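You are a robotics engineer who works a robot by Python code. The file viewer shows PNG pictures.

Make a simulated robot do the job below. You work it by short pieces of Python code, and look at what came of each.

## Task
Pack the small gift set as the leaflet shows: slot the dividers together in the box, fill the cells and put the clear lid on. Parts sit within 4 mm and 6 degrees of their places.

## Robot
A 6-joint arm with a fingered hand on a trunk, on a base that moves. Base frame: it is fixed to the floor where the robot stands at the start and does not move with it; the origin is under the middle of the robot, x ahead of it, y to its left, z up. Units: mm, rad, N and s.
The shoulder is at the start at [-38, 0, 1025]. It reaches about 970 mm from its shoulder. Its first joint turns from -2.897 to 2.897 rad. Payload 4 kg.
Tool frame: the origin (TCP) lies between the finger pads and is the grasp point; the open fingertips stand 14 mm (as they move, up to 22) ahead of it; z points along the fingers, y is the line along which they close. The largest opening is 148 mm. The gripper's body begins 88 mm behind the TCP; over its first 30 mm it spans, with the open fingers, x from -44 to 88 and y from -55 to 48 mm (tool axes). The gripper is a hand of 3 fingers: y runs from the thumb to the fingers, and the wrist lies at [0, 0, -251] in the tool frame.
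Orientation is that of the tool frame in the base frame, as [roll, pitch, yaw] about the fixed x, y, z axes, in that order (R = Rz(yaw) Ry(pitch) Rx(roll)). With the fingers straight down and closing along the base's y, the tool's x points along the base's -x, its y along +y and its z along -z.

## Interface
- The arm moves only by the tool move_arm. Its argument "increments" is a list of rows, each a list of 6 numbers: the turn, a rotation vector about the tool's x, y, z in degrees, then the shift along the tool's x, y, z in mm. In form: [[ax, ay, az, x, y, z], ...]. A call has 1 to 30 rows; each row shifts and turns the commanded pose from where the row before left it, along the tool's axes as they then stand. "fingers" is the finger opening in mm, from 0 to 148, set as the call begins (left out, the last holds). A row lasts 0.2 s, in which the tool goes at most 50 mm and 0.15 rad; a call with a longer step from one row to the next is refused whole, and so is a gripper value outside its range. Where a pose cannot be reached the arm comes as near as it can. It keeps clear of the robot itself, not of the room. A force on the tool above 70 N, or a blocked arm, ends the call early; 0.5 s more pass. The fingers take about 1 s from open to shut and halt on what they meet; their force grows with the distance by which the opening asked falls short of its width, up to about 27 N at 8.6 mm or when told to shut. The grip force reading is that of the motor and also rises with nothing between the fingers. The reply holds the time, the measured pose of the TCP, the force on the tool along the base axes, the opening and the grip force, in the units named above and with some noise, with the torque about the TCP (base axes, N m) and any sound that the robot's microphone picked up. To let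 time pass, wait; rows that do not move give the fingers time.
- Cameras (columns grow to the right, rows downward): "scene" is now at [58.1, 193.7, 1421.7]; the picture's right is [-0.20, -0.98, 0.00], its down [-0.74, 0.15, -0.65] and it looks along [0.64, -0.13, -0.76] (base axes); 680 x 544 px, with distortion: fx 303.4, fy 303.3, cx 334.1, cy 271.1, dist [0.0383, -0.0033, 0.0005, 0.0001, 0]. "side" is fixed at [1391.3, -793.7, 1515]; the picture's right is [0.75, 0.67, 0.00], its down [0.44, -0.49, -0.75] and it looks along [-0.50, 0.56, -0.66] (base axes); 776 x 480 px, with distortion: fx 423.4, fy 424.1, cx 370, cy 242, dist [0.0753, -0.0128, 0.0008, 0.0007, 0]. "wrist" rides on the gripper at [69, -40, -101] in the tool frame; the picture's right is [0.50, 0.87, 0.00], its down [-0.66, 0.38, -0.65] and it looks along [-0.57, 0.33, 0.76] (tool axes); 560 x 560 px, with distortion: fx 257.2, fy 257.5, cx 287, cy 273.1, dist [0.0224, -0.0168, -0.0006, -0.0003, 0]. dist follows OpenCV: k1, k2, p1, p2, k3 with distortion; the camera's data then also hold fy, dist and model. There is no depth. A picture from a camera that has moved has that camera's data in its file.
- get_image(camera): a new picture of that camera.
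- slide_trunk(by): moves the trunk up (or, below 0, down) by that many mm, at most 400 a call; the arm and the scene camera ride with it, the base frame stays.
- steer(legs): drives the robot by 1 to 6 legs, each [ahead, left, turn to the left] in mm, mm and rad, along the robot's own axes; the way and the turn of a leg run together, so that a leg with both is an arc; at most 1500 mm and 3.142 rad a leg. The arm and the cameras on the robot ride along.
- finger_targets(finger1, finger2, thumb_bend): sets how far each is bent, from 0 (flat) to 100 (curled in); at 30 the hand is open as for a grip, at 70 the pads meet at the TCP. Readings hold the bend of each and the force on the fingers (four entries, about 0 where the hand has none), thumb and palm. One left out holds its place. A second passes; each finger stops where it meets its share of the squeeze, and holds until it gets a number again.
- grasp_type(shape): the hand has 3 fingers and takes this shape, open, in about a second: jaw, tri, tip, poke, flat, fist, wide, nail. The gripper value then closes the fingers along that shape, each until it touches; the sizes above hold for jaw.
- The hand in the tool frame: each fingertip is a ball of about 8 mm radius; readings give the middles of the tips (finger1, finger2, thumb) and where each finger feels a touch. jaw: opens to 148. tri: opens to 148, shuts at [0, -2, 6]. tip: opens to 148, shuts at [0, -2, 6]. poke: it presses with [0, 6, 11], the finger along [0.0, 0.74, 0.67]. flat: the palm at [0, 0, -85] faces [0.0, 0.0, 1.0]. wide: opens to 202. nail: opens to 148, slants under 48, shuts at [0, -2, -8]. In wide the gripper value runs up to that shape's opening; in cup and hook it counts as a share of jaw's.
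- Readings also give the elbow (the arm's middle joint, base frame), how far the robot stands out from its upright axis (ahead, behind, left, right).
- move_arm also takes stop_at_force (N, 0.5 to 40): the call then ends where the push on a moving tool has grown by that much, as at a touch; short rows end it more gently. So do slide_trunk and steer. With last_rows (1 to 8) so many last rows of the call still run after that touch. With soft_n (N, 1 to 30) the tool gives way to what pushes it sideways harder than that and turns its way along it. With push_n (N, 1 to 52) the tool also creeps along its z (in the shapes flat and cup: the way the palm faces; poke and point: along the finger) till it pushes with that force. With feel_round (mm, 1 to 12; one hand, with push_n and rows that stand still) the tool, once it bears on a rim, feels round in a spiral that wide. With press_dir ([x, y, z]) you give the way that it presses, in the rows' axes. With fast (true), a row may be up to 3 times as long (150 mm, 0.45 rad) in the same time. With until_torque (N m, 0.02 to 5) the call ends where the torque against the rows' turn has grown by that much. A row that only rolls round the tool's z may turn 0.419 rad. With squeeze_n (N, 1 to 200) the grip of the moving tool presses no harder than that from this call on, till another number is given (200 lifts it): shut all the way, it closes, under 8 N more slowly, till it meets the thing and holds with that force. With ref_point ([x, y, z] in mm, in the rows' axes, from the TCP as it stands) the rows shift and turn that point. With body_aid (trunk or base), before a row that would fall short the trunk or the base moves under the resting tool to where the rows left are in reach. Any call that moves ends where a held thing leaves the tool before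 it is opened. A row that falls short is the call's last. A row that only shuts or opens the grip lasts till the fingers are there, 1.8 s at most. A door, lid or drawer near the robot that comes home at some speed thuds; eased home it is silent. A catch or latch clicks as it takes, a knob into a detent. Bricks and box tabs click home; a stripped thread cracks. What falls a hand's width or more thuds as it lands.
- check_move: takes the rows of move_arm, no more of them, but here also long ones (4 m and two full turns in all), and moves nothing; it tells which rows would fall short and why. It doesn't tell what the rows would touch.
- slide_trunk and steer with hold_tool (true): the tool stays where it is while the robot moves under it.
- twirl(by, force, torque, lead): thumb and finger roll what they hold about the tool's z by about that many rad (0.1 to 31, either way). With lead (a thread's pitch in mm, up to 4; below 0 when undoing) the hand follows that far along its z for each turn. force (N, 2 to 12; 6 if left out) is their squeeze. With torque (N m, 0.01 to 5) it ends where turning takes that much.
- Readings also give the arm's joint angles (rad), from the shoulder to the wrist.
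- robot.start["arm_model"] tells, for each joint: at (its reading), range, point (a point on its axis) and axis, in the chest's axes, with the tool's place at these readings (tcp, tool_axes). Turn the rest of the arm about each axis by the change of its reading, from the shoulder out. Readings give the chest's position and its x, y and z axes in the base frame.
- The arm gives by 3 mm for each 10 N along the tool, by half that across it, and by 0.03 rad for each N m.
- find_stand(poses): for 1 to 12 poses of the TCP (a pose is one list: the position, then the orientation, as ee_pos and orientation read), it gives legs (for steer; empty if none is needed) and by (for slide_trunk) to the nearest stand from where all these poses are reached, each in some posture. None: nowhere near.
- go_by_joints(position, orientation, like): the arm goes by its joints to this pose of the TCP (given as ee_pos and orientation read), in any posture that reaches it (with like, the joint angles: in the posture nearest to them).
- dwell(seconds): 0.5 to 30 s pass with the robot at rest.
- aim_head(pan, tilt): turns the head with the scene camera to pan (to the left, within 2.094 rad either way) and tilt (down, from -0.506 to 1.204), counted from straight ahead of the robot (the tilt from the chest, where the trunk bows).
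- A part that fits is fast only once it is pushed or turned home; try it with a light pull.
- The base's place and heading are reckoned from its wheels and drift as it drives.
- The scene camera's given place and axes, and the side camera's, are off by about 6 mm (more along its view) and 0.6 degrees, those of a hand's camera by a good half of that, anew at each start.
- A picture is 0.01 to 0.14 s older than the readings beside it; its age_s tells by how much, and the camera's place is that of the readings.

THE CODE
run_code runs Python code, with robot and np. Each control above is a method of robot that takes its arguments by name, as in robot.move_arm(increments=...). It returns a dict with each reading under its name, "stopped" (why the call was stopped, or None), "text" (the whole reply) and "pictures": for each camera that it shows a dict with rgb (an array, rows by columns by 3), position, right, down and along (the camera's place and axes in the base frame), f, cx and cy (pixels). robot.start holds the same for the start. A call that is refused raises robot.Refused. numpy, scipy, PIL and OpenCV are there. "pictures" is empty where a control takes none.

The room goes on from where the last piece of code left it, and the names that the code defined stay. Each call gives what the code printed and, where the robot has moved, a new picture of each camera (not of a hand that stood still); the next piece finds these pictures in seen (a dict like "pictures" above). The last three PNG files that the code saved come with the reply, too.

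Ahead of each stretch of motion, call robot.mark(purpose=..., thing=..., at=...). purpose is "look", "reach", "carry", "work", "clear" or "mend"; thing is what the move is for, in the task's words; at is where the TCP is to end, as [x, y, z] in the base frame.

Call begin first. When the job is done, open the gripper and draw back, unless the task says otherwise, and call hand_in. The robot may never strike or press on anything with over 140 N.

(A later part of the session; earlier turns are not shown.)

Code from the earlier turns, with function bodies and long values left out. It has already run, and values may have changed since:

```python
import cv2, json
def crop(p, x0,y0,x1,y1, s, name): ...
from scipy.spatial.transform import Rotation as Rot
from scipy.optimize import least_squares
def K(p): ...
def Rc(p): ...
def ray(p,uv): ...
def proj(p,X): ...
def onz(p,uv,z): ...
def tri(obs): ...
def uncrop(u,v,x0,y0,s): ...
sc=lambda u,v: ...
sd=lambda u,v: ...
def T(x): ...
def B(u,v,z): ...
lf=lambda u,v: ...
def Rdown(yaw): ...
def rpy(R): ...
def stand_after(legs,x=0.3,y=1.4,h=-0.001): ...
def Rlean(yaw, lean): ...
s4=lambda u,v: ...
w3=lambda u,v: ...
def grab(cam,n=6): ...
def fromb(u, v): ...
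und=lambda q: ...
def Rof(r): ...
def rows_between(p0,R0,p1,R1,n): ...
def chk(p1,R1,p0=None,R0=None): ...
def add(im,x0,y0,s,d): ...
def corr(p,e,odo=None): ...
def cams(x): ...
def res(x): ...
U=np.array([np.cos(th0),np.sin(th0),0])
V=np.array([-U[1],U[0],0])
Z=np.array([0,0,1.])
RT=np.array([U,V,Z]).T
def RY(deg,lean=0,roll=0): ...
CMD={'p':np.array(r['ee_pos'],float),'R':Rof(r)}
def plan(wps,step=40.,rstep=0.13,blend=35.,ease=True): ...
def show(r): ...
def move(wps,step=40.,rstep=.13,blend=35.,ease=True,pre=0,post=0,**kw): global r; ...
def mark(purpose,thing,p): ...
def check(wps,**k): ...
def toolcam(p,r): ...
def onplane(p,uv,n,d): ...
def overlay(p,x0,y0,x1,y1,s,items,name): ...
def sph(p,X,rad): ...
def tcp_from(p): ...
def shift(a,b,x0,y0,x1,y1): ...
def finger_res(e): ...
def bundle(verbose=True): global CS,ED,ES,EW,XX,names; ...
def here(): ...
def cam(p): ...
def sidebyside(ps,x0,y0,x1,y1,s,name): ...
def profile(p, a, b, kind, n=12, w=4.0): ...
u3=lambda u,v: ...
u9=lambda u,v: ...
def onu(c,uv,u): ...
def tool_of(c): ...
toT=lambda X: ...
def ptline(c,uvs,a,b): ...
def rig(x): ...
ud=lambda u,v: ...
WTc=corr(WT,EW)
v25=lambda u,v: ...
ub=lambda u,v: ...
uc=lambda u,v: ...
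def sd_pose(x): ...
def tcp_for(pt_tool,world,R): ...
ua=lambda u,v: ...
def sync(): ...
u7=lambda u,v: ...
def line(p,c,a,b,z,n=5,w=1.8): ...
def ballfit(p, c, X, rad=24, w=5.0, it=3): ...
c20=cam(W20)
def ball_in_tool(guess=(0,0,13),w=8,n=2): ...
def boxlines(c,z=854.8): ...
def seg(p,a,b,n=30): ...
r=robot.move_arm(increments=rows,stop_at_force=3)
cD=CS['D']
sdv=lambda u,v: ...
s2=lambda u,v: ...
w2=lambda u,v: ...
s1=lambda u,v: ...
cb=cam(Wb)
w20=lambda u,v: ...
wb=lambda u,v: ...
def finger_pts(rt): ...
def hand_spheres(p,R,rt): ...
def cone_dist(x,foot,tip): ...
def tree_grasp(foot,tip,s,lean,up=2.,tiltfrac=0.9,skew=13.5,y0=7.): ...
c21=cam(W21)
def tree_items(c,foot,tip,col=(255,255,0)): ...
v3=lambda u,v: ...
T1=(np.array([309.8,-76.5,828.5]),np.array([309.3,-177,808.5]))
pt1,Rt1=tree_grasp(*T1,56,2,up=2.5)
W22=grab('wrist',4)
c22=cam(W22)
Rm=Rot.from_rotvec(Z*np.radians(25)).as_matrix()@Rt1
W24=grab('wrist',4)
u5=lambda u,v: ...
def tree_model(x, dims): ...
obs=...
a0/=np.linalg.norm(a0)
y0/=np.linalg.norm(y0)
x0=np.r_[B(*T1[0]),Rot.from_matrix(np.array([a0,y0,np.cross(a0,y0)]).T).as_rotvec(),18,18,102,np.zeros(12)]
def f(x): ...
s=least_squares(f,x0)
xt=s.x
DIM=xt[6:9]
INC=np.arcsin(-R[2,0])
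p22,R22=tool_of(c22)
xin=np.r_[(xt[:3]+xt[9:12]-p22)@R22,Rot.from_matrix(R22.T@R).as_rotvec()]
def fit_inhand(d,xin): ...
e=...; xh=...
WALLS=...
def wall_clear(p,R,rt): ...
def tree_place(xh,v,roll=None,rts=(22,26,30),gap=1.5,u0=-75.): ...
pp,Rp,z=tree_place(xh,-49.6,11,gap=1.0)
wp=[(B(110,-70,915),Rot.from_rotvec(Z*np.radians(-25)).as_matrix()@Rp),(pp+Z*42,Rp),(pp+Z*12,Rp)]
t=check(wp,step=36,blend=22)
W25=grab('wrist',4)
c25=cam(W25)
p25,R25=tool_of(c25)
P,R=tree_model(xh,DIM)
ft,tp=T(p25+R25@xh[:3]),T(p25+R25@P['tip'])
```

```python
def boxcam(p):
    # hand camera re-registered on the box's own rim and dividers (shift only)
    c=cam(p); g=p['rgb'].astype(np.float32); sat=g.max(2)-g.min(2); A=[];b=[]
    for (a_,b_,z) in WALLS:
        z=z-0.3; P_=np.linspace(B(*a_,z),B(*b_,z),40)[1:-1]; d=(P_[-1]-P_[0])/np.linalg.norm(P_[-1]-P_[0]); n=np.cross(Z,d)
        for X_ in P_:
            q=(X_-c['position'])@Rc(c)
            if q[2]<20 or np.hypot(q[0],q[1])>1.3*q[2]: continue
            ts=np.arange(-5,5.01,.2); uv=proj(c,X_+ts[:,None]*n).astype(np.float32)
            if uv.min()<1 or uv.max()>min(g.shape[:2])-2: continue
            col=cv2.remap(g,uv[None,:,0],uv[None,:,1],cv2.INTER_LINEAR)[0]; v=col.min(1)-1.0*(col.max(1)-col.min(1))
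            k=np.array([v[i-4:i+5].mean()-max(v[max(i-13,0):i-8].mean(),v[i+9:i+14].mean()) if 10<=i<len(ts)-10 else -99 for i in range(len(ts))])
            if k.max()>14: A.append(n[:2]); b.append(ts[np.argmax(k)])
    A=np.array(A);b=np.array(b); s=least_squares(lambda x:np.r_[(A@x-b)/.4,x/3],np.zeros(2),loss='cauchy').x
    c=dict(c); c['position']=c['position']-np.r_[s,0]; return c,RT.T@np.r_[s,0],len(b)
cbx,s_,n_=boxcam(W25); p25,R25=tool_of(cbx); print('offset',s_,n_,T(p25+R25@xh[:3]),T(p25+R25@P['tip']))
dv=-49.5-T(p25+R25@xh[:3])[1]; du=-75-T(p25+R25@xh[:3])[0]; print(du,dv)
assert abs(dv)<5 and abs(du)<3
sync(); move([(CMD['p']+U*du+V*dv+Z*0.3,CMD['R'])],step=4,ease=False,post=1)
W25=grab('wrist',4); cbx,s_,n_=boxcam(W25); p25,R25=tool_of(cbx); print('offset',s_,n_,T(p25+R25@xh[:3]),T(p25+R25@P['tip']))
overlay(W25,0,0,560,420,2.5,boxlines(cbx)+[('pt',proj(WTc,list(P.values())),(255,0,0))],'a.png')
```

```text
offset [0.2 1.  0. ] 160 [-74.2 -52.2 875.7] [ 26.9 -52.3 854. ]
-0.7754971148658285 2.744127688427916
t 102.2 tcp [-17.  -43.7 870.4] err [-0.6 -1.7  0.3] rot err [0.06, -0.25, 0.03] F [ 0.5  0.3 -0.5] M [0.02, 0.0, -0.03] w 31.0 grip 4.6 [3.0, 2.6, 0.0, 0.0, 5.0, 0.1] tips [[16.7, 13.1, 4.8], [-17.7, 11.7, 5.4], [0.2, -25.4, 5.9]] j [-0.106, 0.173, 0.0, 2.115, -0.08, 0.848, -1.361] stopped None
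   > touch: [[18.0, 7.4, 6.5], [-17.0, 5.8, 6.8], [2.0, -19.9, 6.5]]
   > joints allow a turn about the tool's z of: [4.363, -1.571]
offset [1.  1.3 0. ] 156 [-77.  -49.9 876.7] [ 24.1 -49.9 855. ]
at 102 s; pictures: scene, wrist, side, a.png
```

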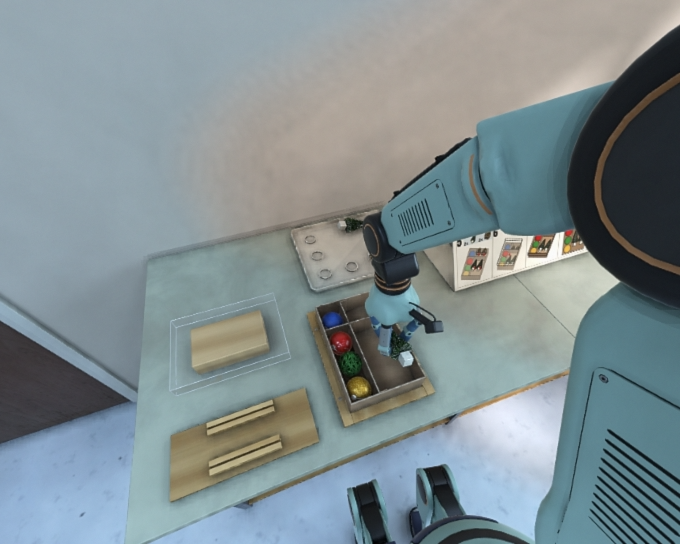

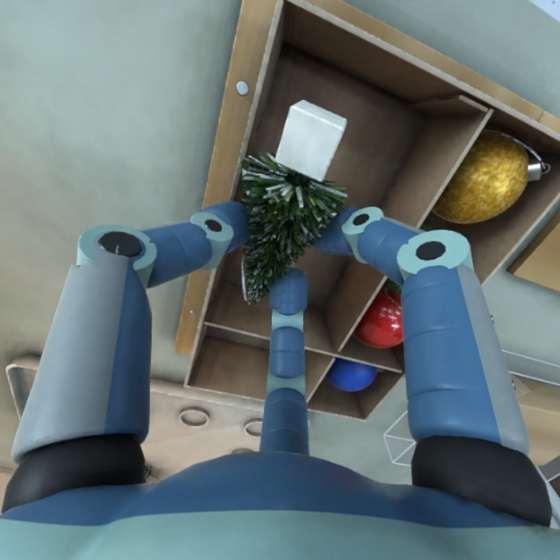

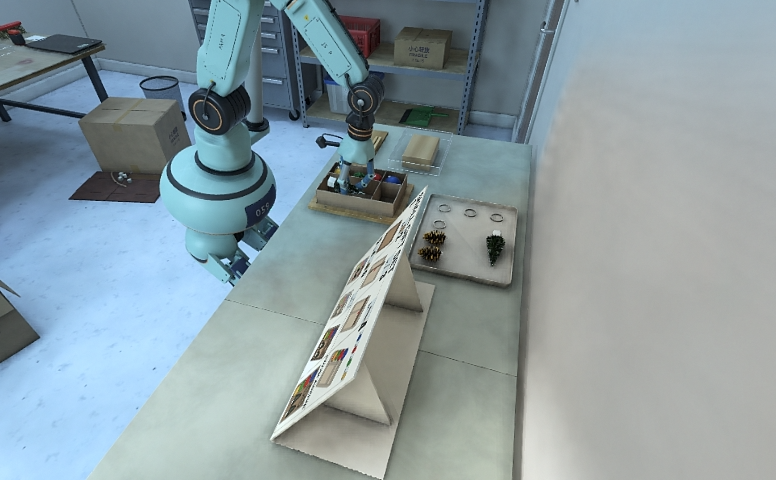

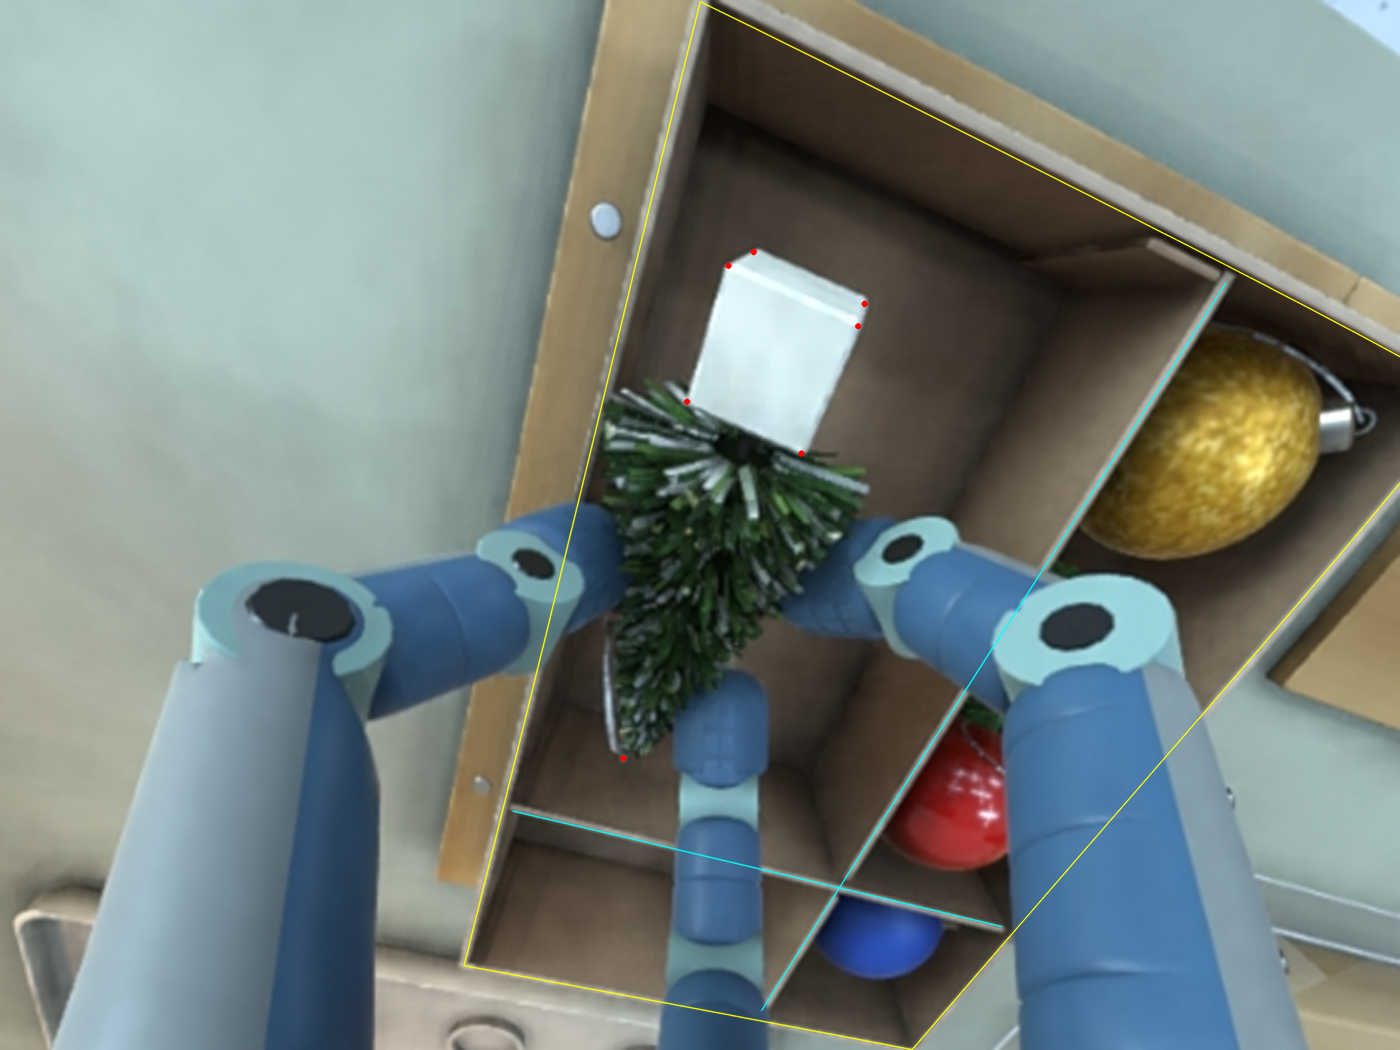

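```python
mark('clear','tree',CMD['p']+Z*30)
move([],pre=3,fingers=50)
W26=grab('wrist',4); cbx,s_,n_=boxcam(W26); print(s_)
overlay(W26,140,30,440,380,4,tree_items(cbx,np.array([-76,-49.9,829.]),np.array([25,-49.9,807.5])),'a.png')
```

```text
t 103.6 tcp [-16.8 -43.9 870.4] err [-0.4 -1.9  0.3] rot err [0.08, -0.14, 0.03] F [ 0.5 -0.7 -0.4] M [0.03, -0.0, 0.0] w 50.4 grip 0.2 [0.0, 0.1, 0.1, 0.0, 0.0, 0.0] tips [[27.9, 16.7, 6.0], [-28.4, 15.6, 6.2], [0.2, -33.4, 6.1]] j [-0.105, 0.173, 0.0, 2.115, -0.079, 0.85, -1.363] stopped None
   > mean force: [-0.21, -0.01, -0.24]
   > joints allow a turn about the tool's z of: [4.363, -1.571]
[ 0.7 -0.1  0. ]
at 104 s; pictures: scene, wrist, side, a.png
```

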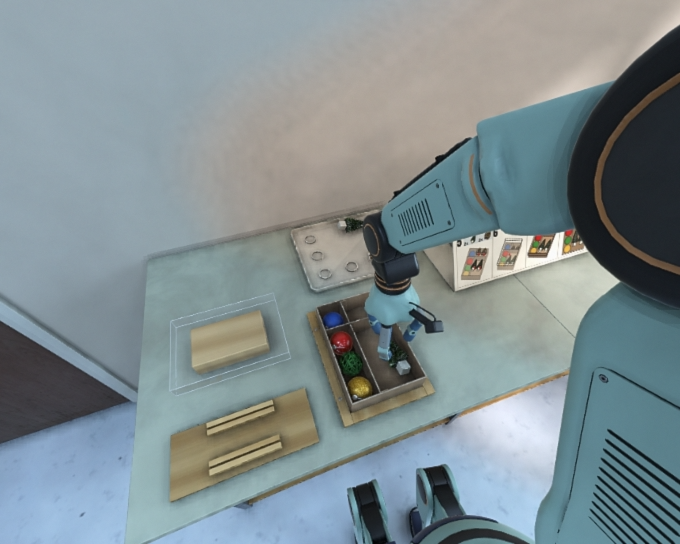

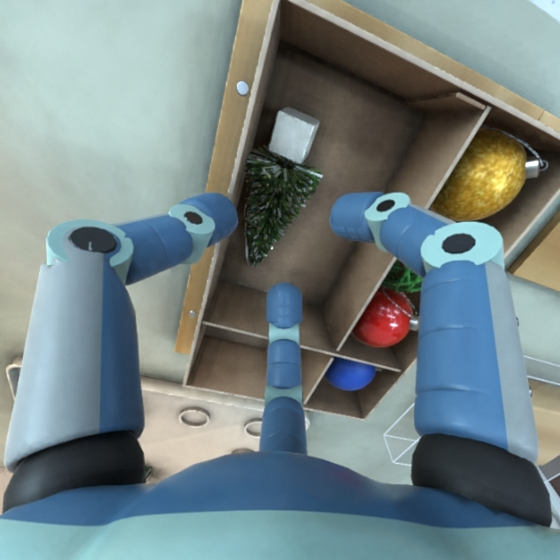

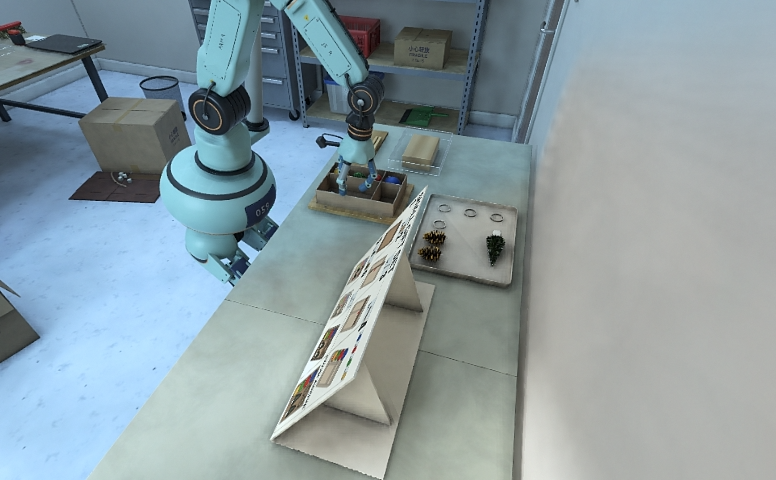

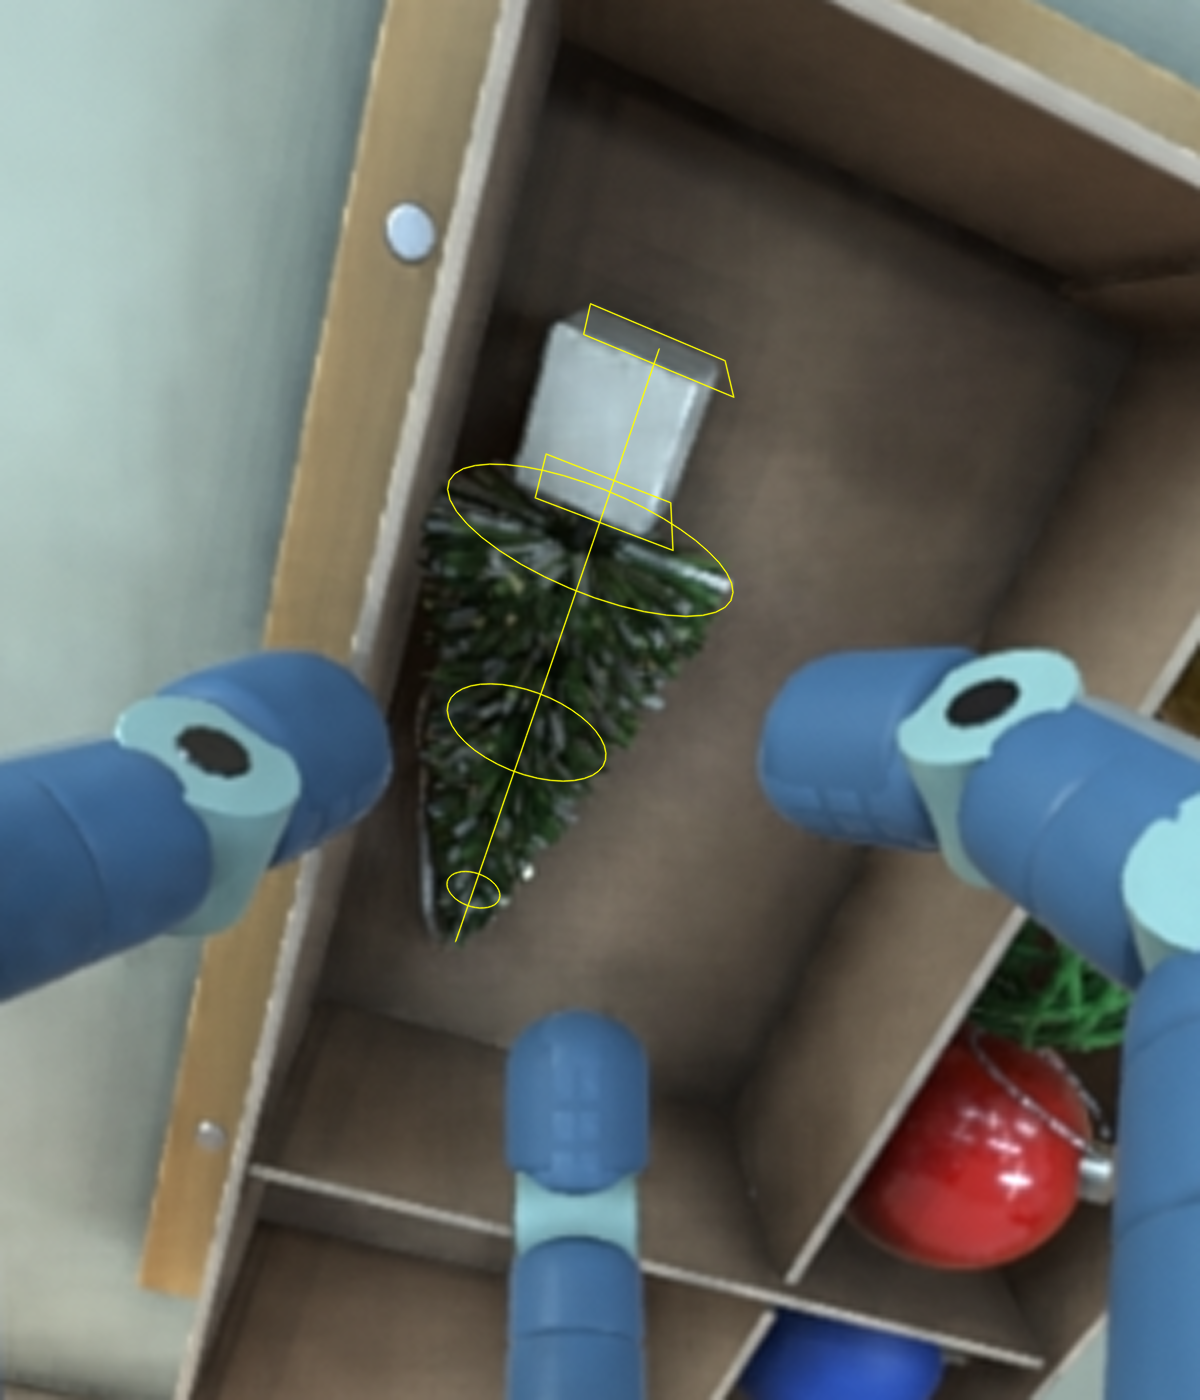

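```python
import re as _re, ast
def recal():
    t=robot.check_move(increments=[[0,0,0,0,0,0]])['text']; tips=np.array(ast.literal_eval(_re.search(r'\[\[.*\]\]',t).group(0)))
    p=tips.mean(0)-CMD['R']@np.mean(r['fingertips'],0); print('recal',RT.T@(p-CMD['p'])); CMD['p']=p
recal()
T2=(np.array([380.7,-77,829.8]),np.array([379.7,-177.7,808.7]))
for lean in(14,15,16,17):
    pt2,Rt2=tree_grasp(*T2,56,lean,up=3)
    wp=[(CMD['p']+Z*36,CMD['R']),(B(230,-105,912),tree_grasp(*T2,56,12)[1]@Rot.from_rotvec([0,0,-0.4]).as_matrix()),(pt2-Rt2[:,2]*62,Rt2),(pt2-Rt2[:,2]*30,Rt2)]
    t=check(wp+[(pt2,Rt2)],step=36,blend=22); print(lean,t.split('\n')[0][:60],[round(min(x_[2]-rad for i,x_,rad in hand_spheres(pt2,Rt2,33) if i==k),1) for k in range(3)])
    if t.startswith('every') and lean>=15: break
assert t.startswith('every')
mark('reach','tree',pt2)
move(wp,step=36,blend=22,fingers=53,post=1)
W27=grab('wrist',4); c27=cam(W27)
overlay(W27,100,40,460,380,3.5,tree_items(c27,*T2),'a.png')
```

```text
recal [0.2 0.3 0.6]
14 every row is in reach [np.float64(823.6), np.float64(810.2), np.float64(807.6)]
15 every row is in reach [np.float64(824.1), np.float64(810.4), np.float64(807.2)]
t 107.7 tcp [ 376.7 -141.   857.6] err [ 0.1 -0.3  1. ] rot err [0.2, -0.26, -0.07] F [0.  0.5 0.1] M [0.0, 0.03, 0.0] w 52.9 grip 0.1 [0.0, 0.0, 0.0, 0.1, 0.0, 0.0] tips [[30.0, 16.8, 6.3], [-29.5, 16.9, 5.7], [-0.9, -33.8, 6.4]] j [0.103, 1.037, 0.0, 0.529, 0.279, 1.18, -0.044] stopped None
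   > joints allow a turn about the tool's z of: [2.967, -2.967]
at 108 s; pictures: scene, wrist, side, a.png
```

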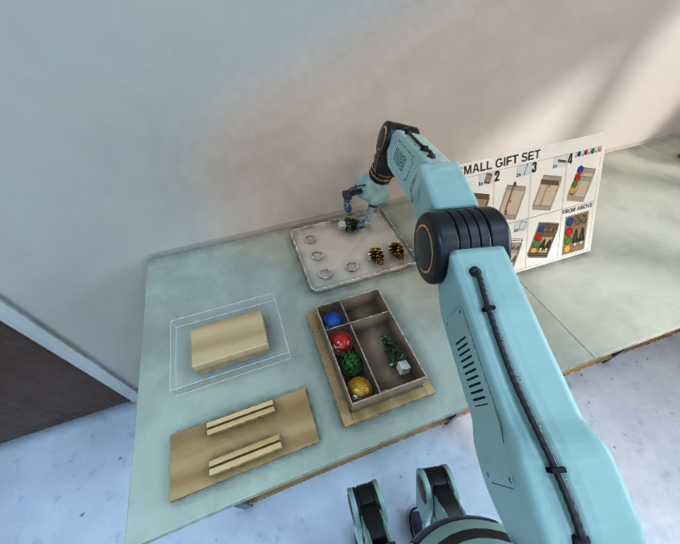

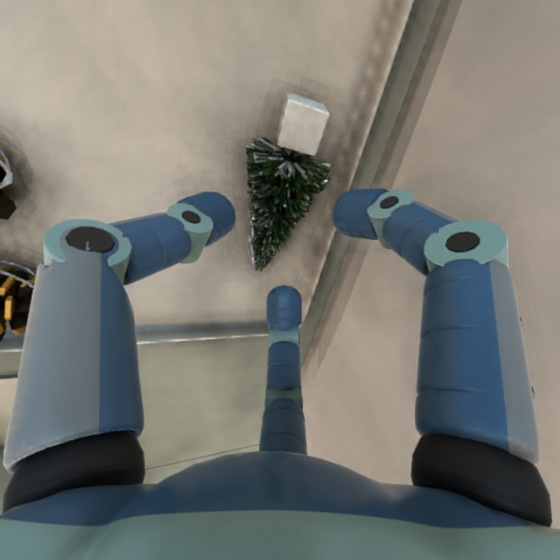

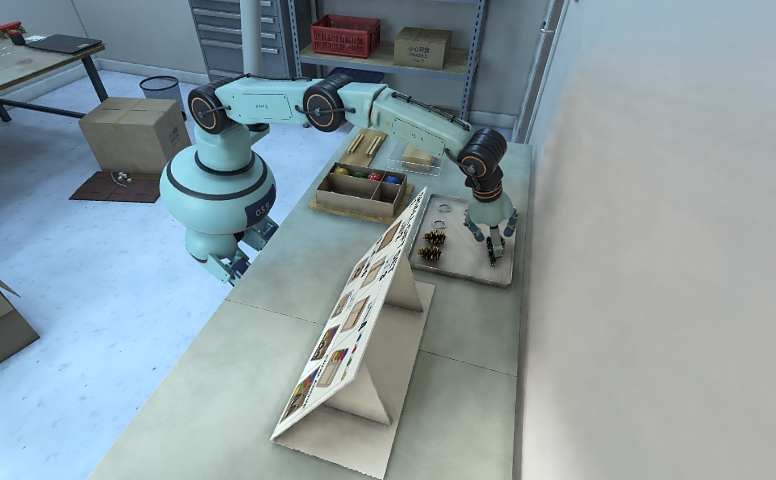

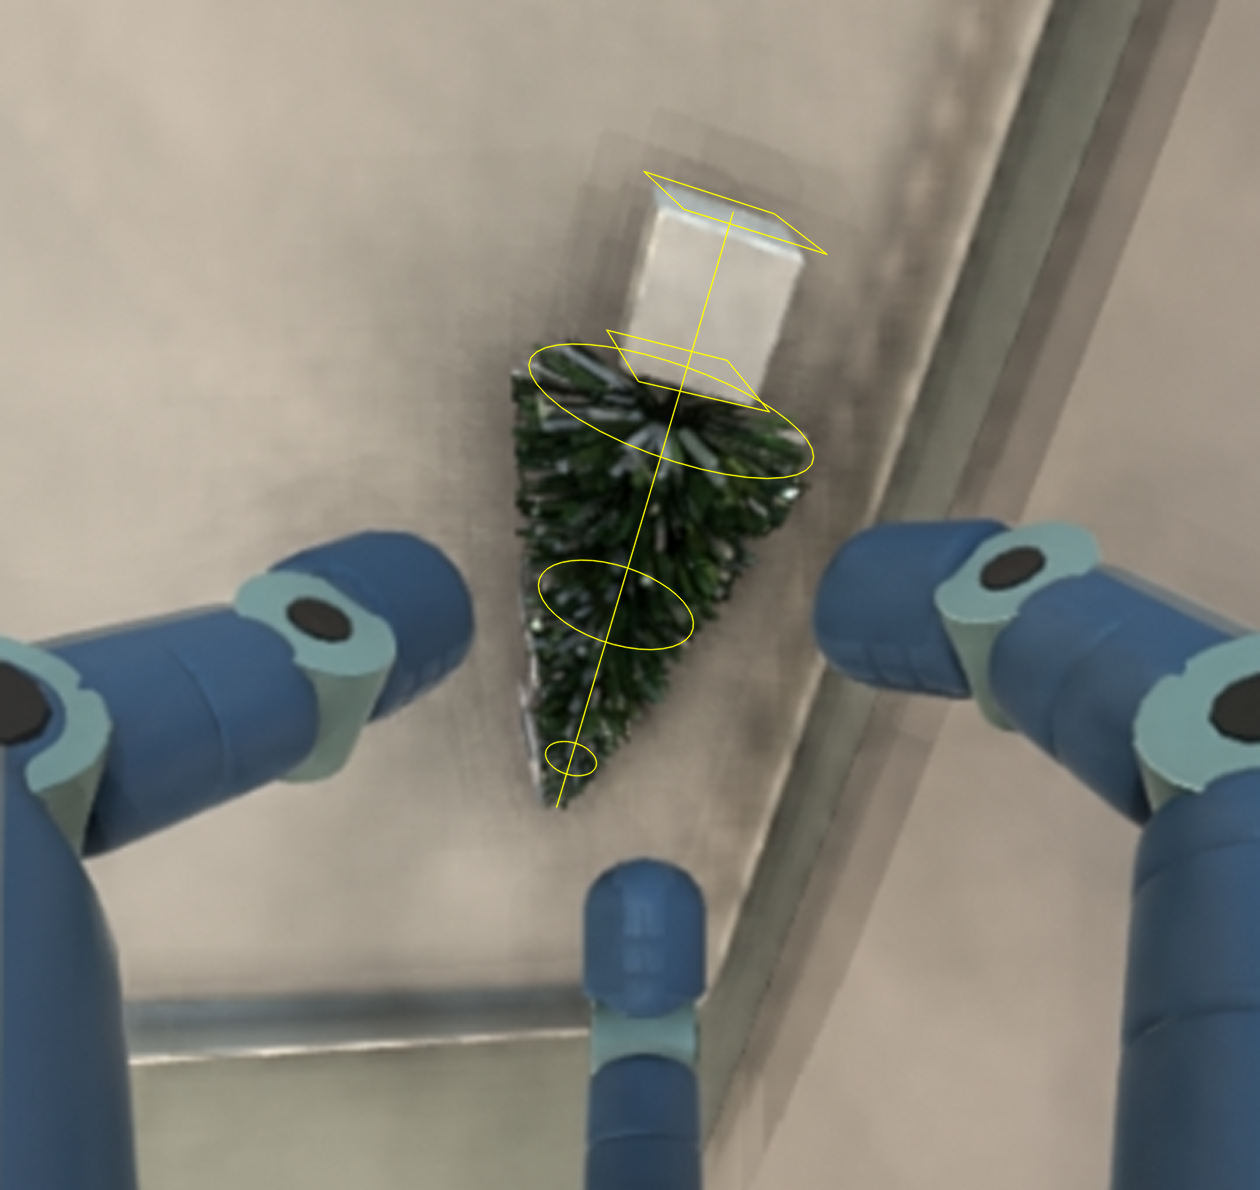

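```python
pt2=pt2-U*1.0-V*0.3
move([(pt2,Rt2)],step=5,ease=False,stop_at_force=2.5)
assert not r['stopped']
W28=grab('wrist',4); c28=cam(W28)
move([],pre=1,fingers=10,squeeze_n=4.5)
assert r['width']>20 and min(r['finger forces'][0],r['finger forces'][1],r['finger forces'][4])>1
mark('carry','tree',B(-17,3,868))
Rm=Rot.from_rotvec(Z*np.radians(25)).as_matrix()@Rt2
wp=[(pt2-Rt2[:,2]*45,Rt2),(B(300,-110,905),Rm)]; t=check(wp,step=24,blend=20); assert t.startswith('every'),t
move(wp,step=24,blend=20)
W29=grab('wrist',4)
sidebyside([W28,W29],220,85,370,320,5,'a.png')
```

```text
t 109.3 tcp [ 385.6 -136.3  830.1] err [ 2.1 -0.6  2. ] rot err [0.2, -0.26, -0.07] F [ 0.6 -0.2  0.5] M [-0.0, 0.02, 0.02] w 52.9 grip 0.1 [0.0, 0.0, 0.0, 0.0, 0.1, 0.0] tips [[30.0, 16.8, 6.3], [-29.5, 16.9, 5.7], [-0.9, -33.8, 6.4]] j [0.094, 1.119, 0.0, 0.436, 0.274, 1.185, -0.031] stopped None
   > joints allow a turn about the tool's z of: [2.967, -2.967]
t 110.2 tcp [ 385.4 -136.3  830.2] err [ 2.  -0.7  2.1] rot err [0.2, -0.26, -0.07] F [-1.   0.5  1.4] M [0.04, 0.01, 0.0] w 28.4 grip 4.3 [2.1, 1.4, 0.1, 0.1, 4.0, 0.0] tips [[17.7, 12.0, 5.5], [-15.7, 11.0, 3.8], [-0.4, -21.5, 6.5]] j [0.094, 1.117, 0.0, 0.438, 0.274, 1.185, -0.033] stopped None
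   > mean force: [-0.19, -0.28, 0.45]
   > touch: [[18.2, 6.2, 8.2], [-16.3, 6.3, 13.7], [1.5, -18.3, 8.2]]
   > joints allow a turn about the tool's z of: [2.967, -2.967]
t 111.3 tcp [ 375.7 -140.7  855.3] err [ 75.7 -30.7 -49.7] rot err [0.26, -0.27, -24.91] F [-0.   0.2  0. ] M [0.03, -0.01, -0.02] w 13.6 grip 4.9 [0.1, 0.0, 0.0, 0.1, 0.0, 0.1] tips [[13.3, 8.0, 6.0], [-14.8, 8.4, 5.8], [-0.2, -14.9, 6.2]] j [0.105, 1.033, 0.0, 0.538, 0.281, 1.171, -0.051] stopped stopped in row 4: the held thing left the tool; the commanded pose is now the measured one
   > joints allow a turn about the tool's z of: [2.967, -2.967]
   > stopped in row 4: the held thing left the tool; the commanded pose is now the measured one
at 111 s; pictures: scene, wrist, side, a.png
```

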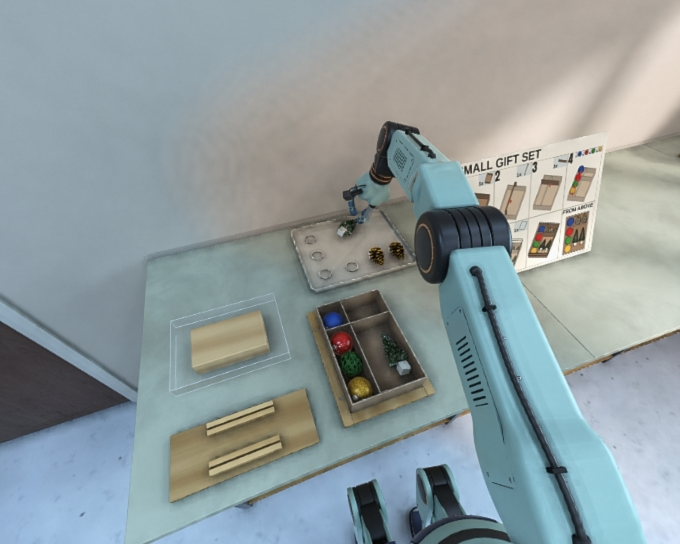

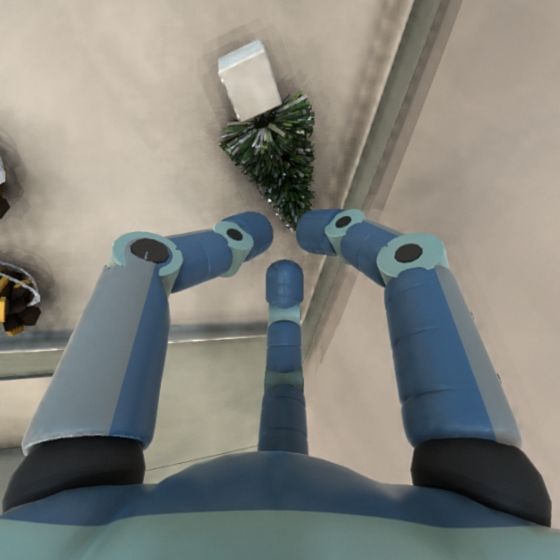

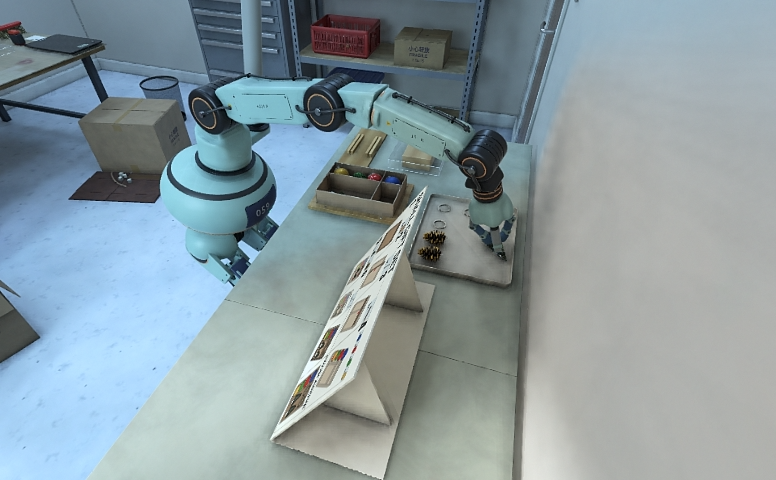

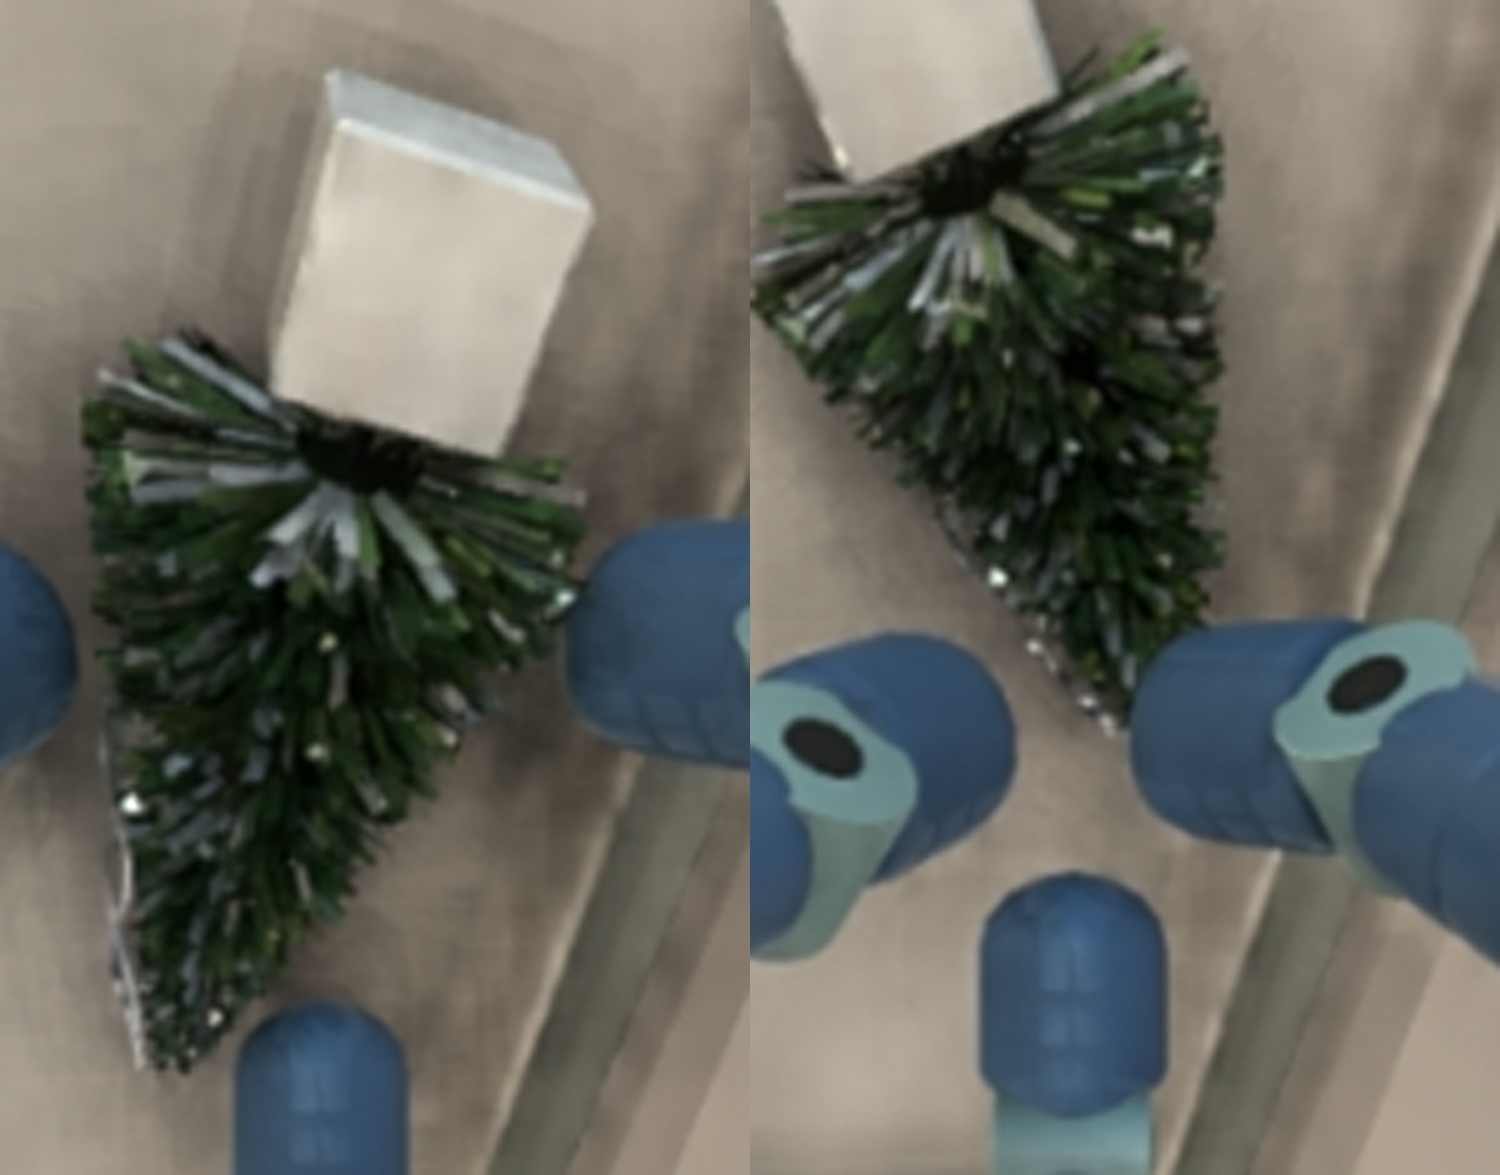

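```python
c29=cam(W29); crop(W29,200,25,350,250,5,'a.png'); S29=grab('scene',6); D29=grab('side',6); crop(S29,315,200,385,250,14,'b.png'); crop(D29,465,215,530,280,14,'c.png')
p28,R28=tool_of(c28)
x28,e=fit_inhand({k:u5(*v) for k,v in dict(b=(338,122),c=(594,213),a=(280,397),d=(497,458),e=(333,72),f=(553,148),tip=(160,1072)).items()},xin); print('missed grasp: foot',x28[:3],'tip',tree_model(x28,DIM)[0]['tip'],e)
print(r['text'])
```

```text
missed grasp: foot [ 54.7 -19.6   8.8] tip [-46.    3.6  11.4] 0.9812339531759326
t: 111.3
ee_pos: [1111.5, -30.3, 855.3]
orientation: [2.925, -0.246, 1.76]
ft_force: [-0.1, 0.2, 0.0]
ft_torque: [0.03, 0.0, -0.02]
width: 13.6
finger_force: 4.9
shape: jaw
bend: [66.0, 65.0, 66.0]
finger forces: [0.1, 0.0, 0.0, 0.1, 0.0, 0.1]
fingertips: [[13.3, 8.0, 6.0], [-14.8, 8.4, 5.8], [-0.2, -14.9, 6.2]]
joint angles: [0.105, 1.033, 0.0, 0.538, 0.281, 1.171, -0.051]
elbow: [730.4, -164.7, 1120.7]
joints allow a turn about the tool's z of: [2.967, -2.967]
trunk travel left (down, up): [-178.0, 139.0]
robot x, y, heading: [406.7, -225.4, 0.295]
stands out: [763.0, 312.0, 348.0, 260.0]
chest position: [344.5, -246.1, 1032.7]
chest axes: [[0.94, 0.2854, -0.1871], [-0.2905, 0.9569, 0.0], [0.179, 0.0544, 0.9823]]
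head pan, tilt: [-0.201, 0.86]
stops so far: 1
stopped in row 4: the held thing left the tool; the commanded pose is now the measured one
at 111 s; pictures: a.png, b.png, c.png
```

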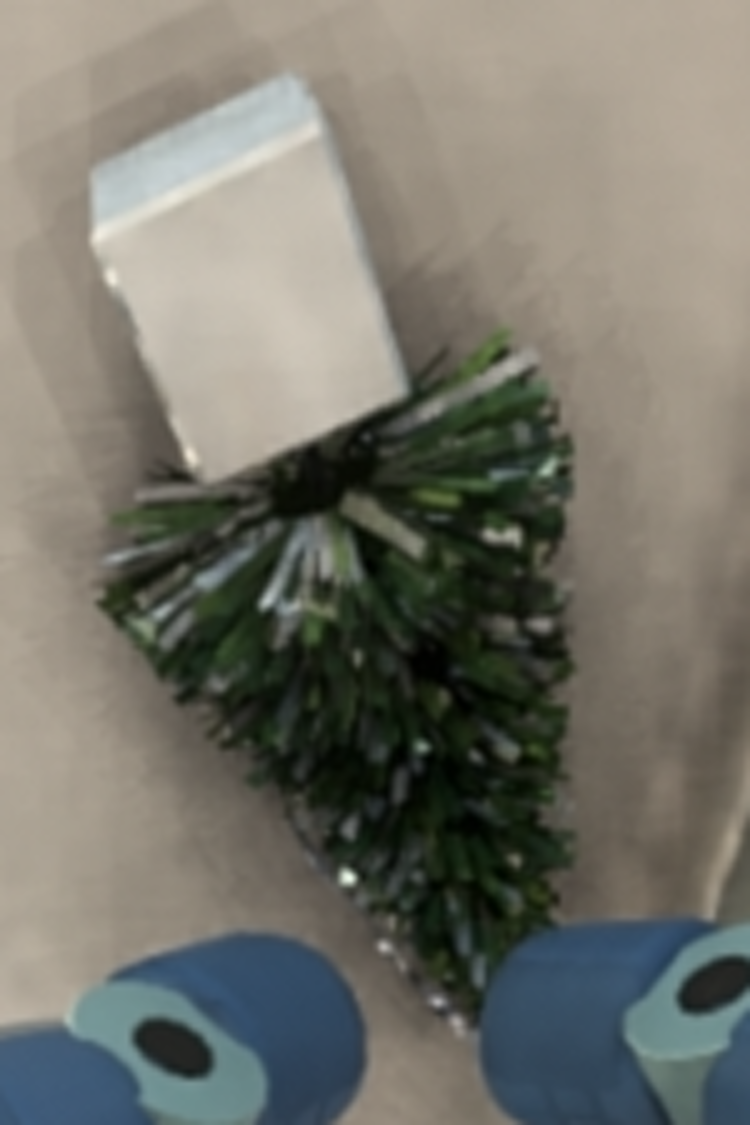

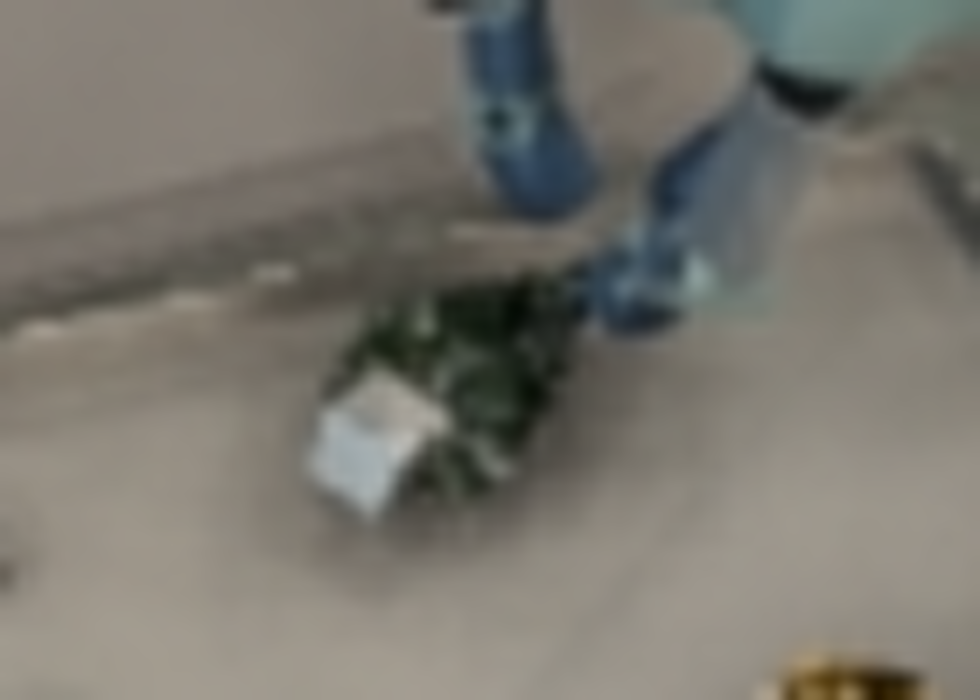

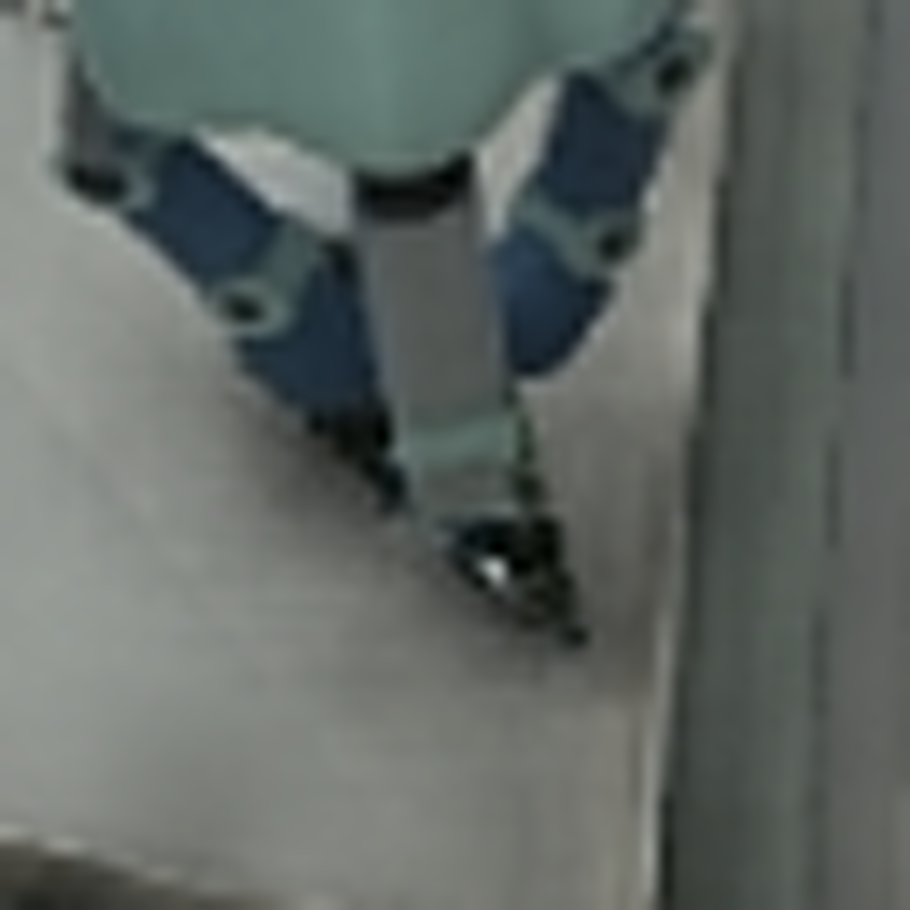

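```python
def fit_world(c,d,x0,extra=None):
    def f(x):
        P,R=tree_model(x,DIM)
        o=[(proj(c,P[k])[0]-uv)/.6 for k,uv in d.items()]+[[(x[2]-830)/1.2,(P['tip'][2]-808.7)/.8]]
        if extra: o+=[(proj(cc_,P[k])[0]-uv)/1.0 for cc_,k,uv in extra]
        return np.concatenate(o)
    s=least_squares(f,x0); return s.x,np.sqrt(np.mean(s.fun**2))
def tree_x(foot,tip,roll=0):
    a=B(*tip)-B(*foot);a/=np.linalg.norm(a); y=np.cross(Z,a);y/=np.linalg.norm(y)
    return np.r_[B(*foot),Rot.from_matrix(np.array([a,y,np.cross(a,y)]).T@Rot.from_rotvec([np.radians(roll),0,0]).as_matrix()).as_rotvec()]
d29={k:uncrop(*v,200,25,5) for k,v in dict(b=(95,242),c=(320,125),a=(205,483),d=(412,393),e=(92,175),f=(292,72),tip=(478,1040)).items()}
xw,e=fit_world(c29,d29,tree_x((345,-80,830),(400,-160,809),10),[(cD,'tip',uncrop(580,635,465,215,14))])
P,R=tree_model(xw,DIM); T2=(T(xw[:3]),T(P['tip'])); print(T2,e,'roll',np.degrees(np.arcsin(R[2,1])))
recal(); print(here())
for lean in(6,9,12,15):
  for tf in(1.0,0.8):
    p,R=tree_grasp(*T2,55,lean,up=0,tiltfrac=tf); hs=hand_spheres(p,R,33)
    print(lean,tf,T(p),(RT.T@R[:,2]).round(2).tolist(),'low',[round(float(min(x_[2]-rad for i,x_,rad in hs if i==k)),1) for k in range(3)],'maxu(z<820)',round(max(x_[0]+rad for i,x_,rad in hs if x_[2]-rad<820),1),'maxu',round(max(x_[0]+rad for i,x_,rad in hs),1),check([(p-R[:,2]*35,R),(p,R)],step=15).split('\n')[0][:70])
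```

```text
(array([350.4, -69.9, 830.2]), array([ 407.7, -151.5,  802.7])) 3.601908513078385 roll 8.749665082778364
recal [-0.   0.2  0.4]
[ 375.7 -140.5  855.7]
6 1.0 [ 387.8 -112.4  821.4] [-0.07, 0.28, -0.96] low [815.8, 799.7, 806.0] maxu(z<820) 438.2 maxu 446.0 would fall short: row 2, 3, 4, 5, 6, 8 (row 2: the arm is stretched; s
6 0.8 [ 387.6 -112.2  821.6] [-0.04, 0.23, -0.97] low [814.7, 801.4, 805.6] maxu(z<820) 435.4 maxu 444.9 would fall short: row 2, 3, 4, 5, 6, 9 (row 2: the arm is stretched; s
9 1.0 [ 387.6 -112.7  821.7] [-0.02, 0.31, -0.95] low [817.3, 800.5, 804.7] maxu(z<820) 437.2 maxu 443.9 would fall short: row 2, 3, 4, 5, 6 (row 2: the arm is stretched; shor
9 0.8 [ 387.4 -112.4  821.9] [0.01, 0.26, -0.96] low [816.2, 802.2, 804.3] maxu(z<820) 434.7 maxu 442.8 would fall short: row 2, 3, 4, 5, 6 (row 2: the arm is stretched; shor
12 1.0 [ 387.3 -113.   822. ] [0.02, 0.33, -0.94] low [818.8, 801.3, 803.4] maxu(z<820) 436.1 maxu 441.9 would fall short: row 2, 3, 4, 5, 6 (row 2: the arm is stretched; shor
12 0.8 [ 387.1 -112.7  822.2] [0.05, 0.29, -0.96] low [817.7, 803.1, 803.1] maxu(z<820) 433.9 maxu 440.7 would fall short: row 2, 3, 4, 5, 6 (row 2: the arm is stretched; shor
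15 1.0 [ 387.1 -113.3  822.3] [0.06, 0.36, -0.93] low [820.2, 802.1, 802.2] maxu(z<820) 435.0 maxu 439.7 would fall short: row 2, 3, 4, 5, 6 (row 2: the arm is stretched; shor
15 0.8 [ 386.8 -113.   822.4] [0.09, 0.32, -0.94] low [819.1, 803.9, 801.8] maxu(z<820) 433.1 maxu 438.6 would fall short: row 3, 4, 5, 6 (row 3: the arm is stretched; short b
at 111 s; pictures: scene, wrist, side
```

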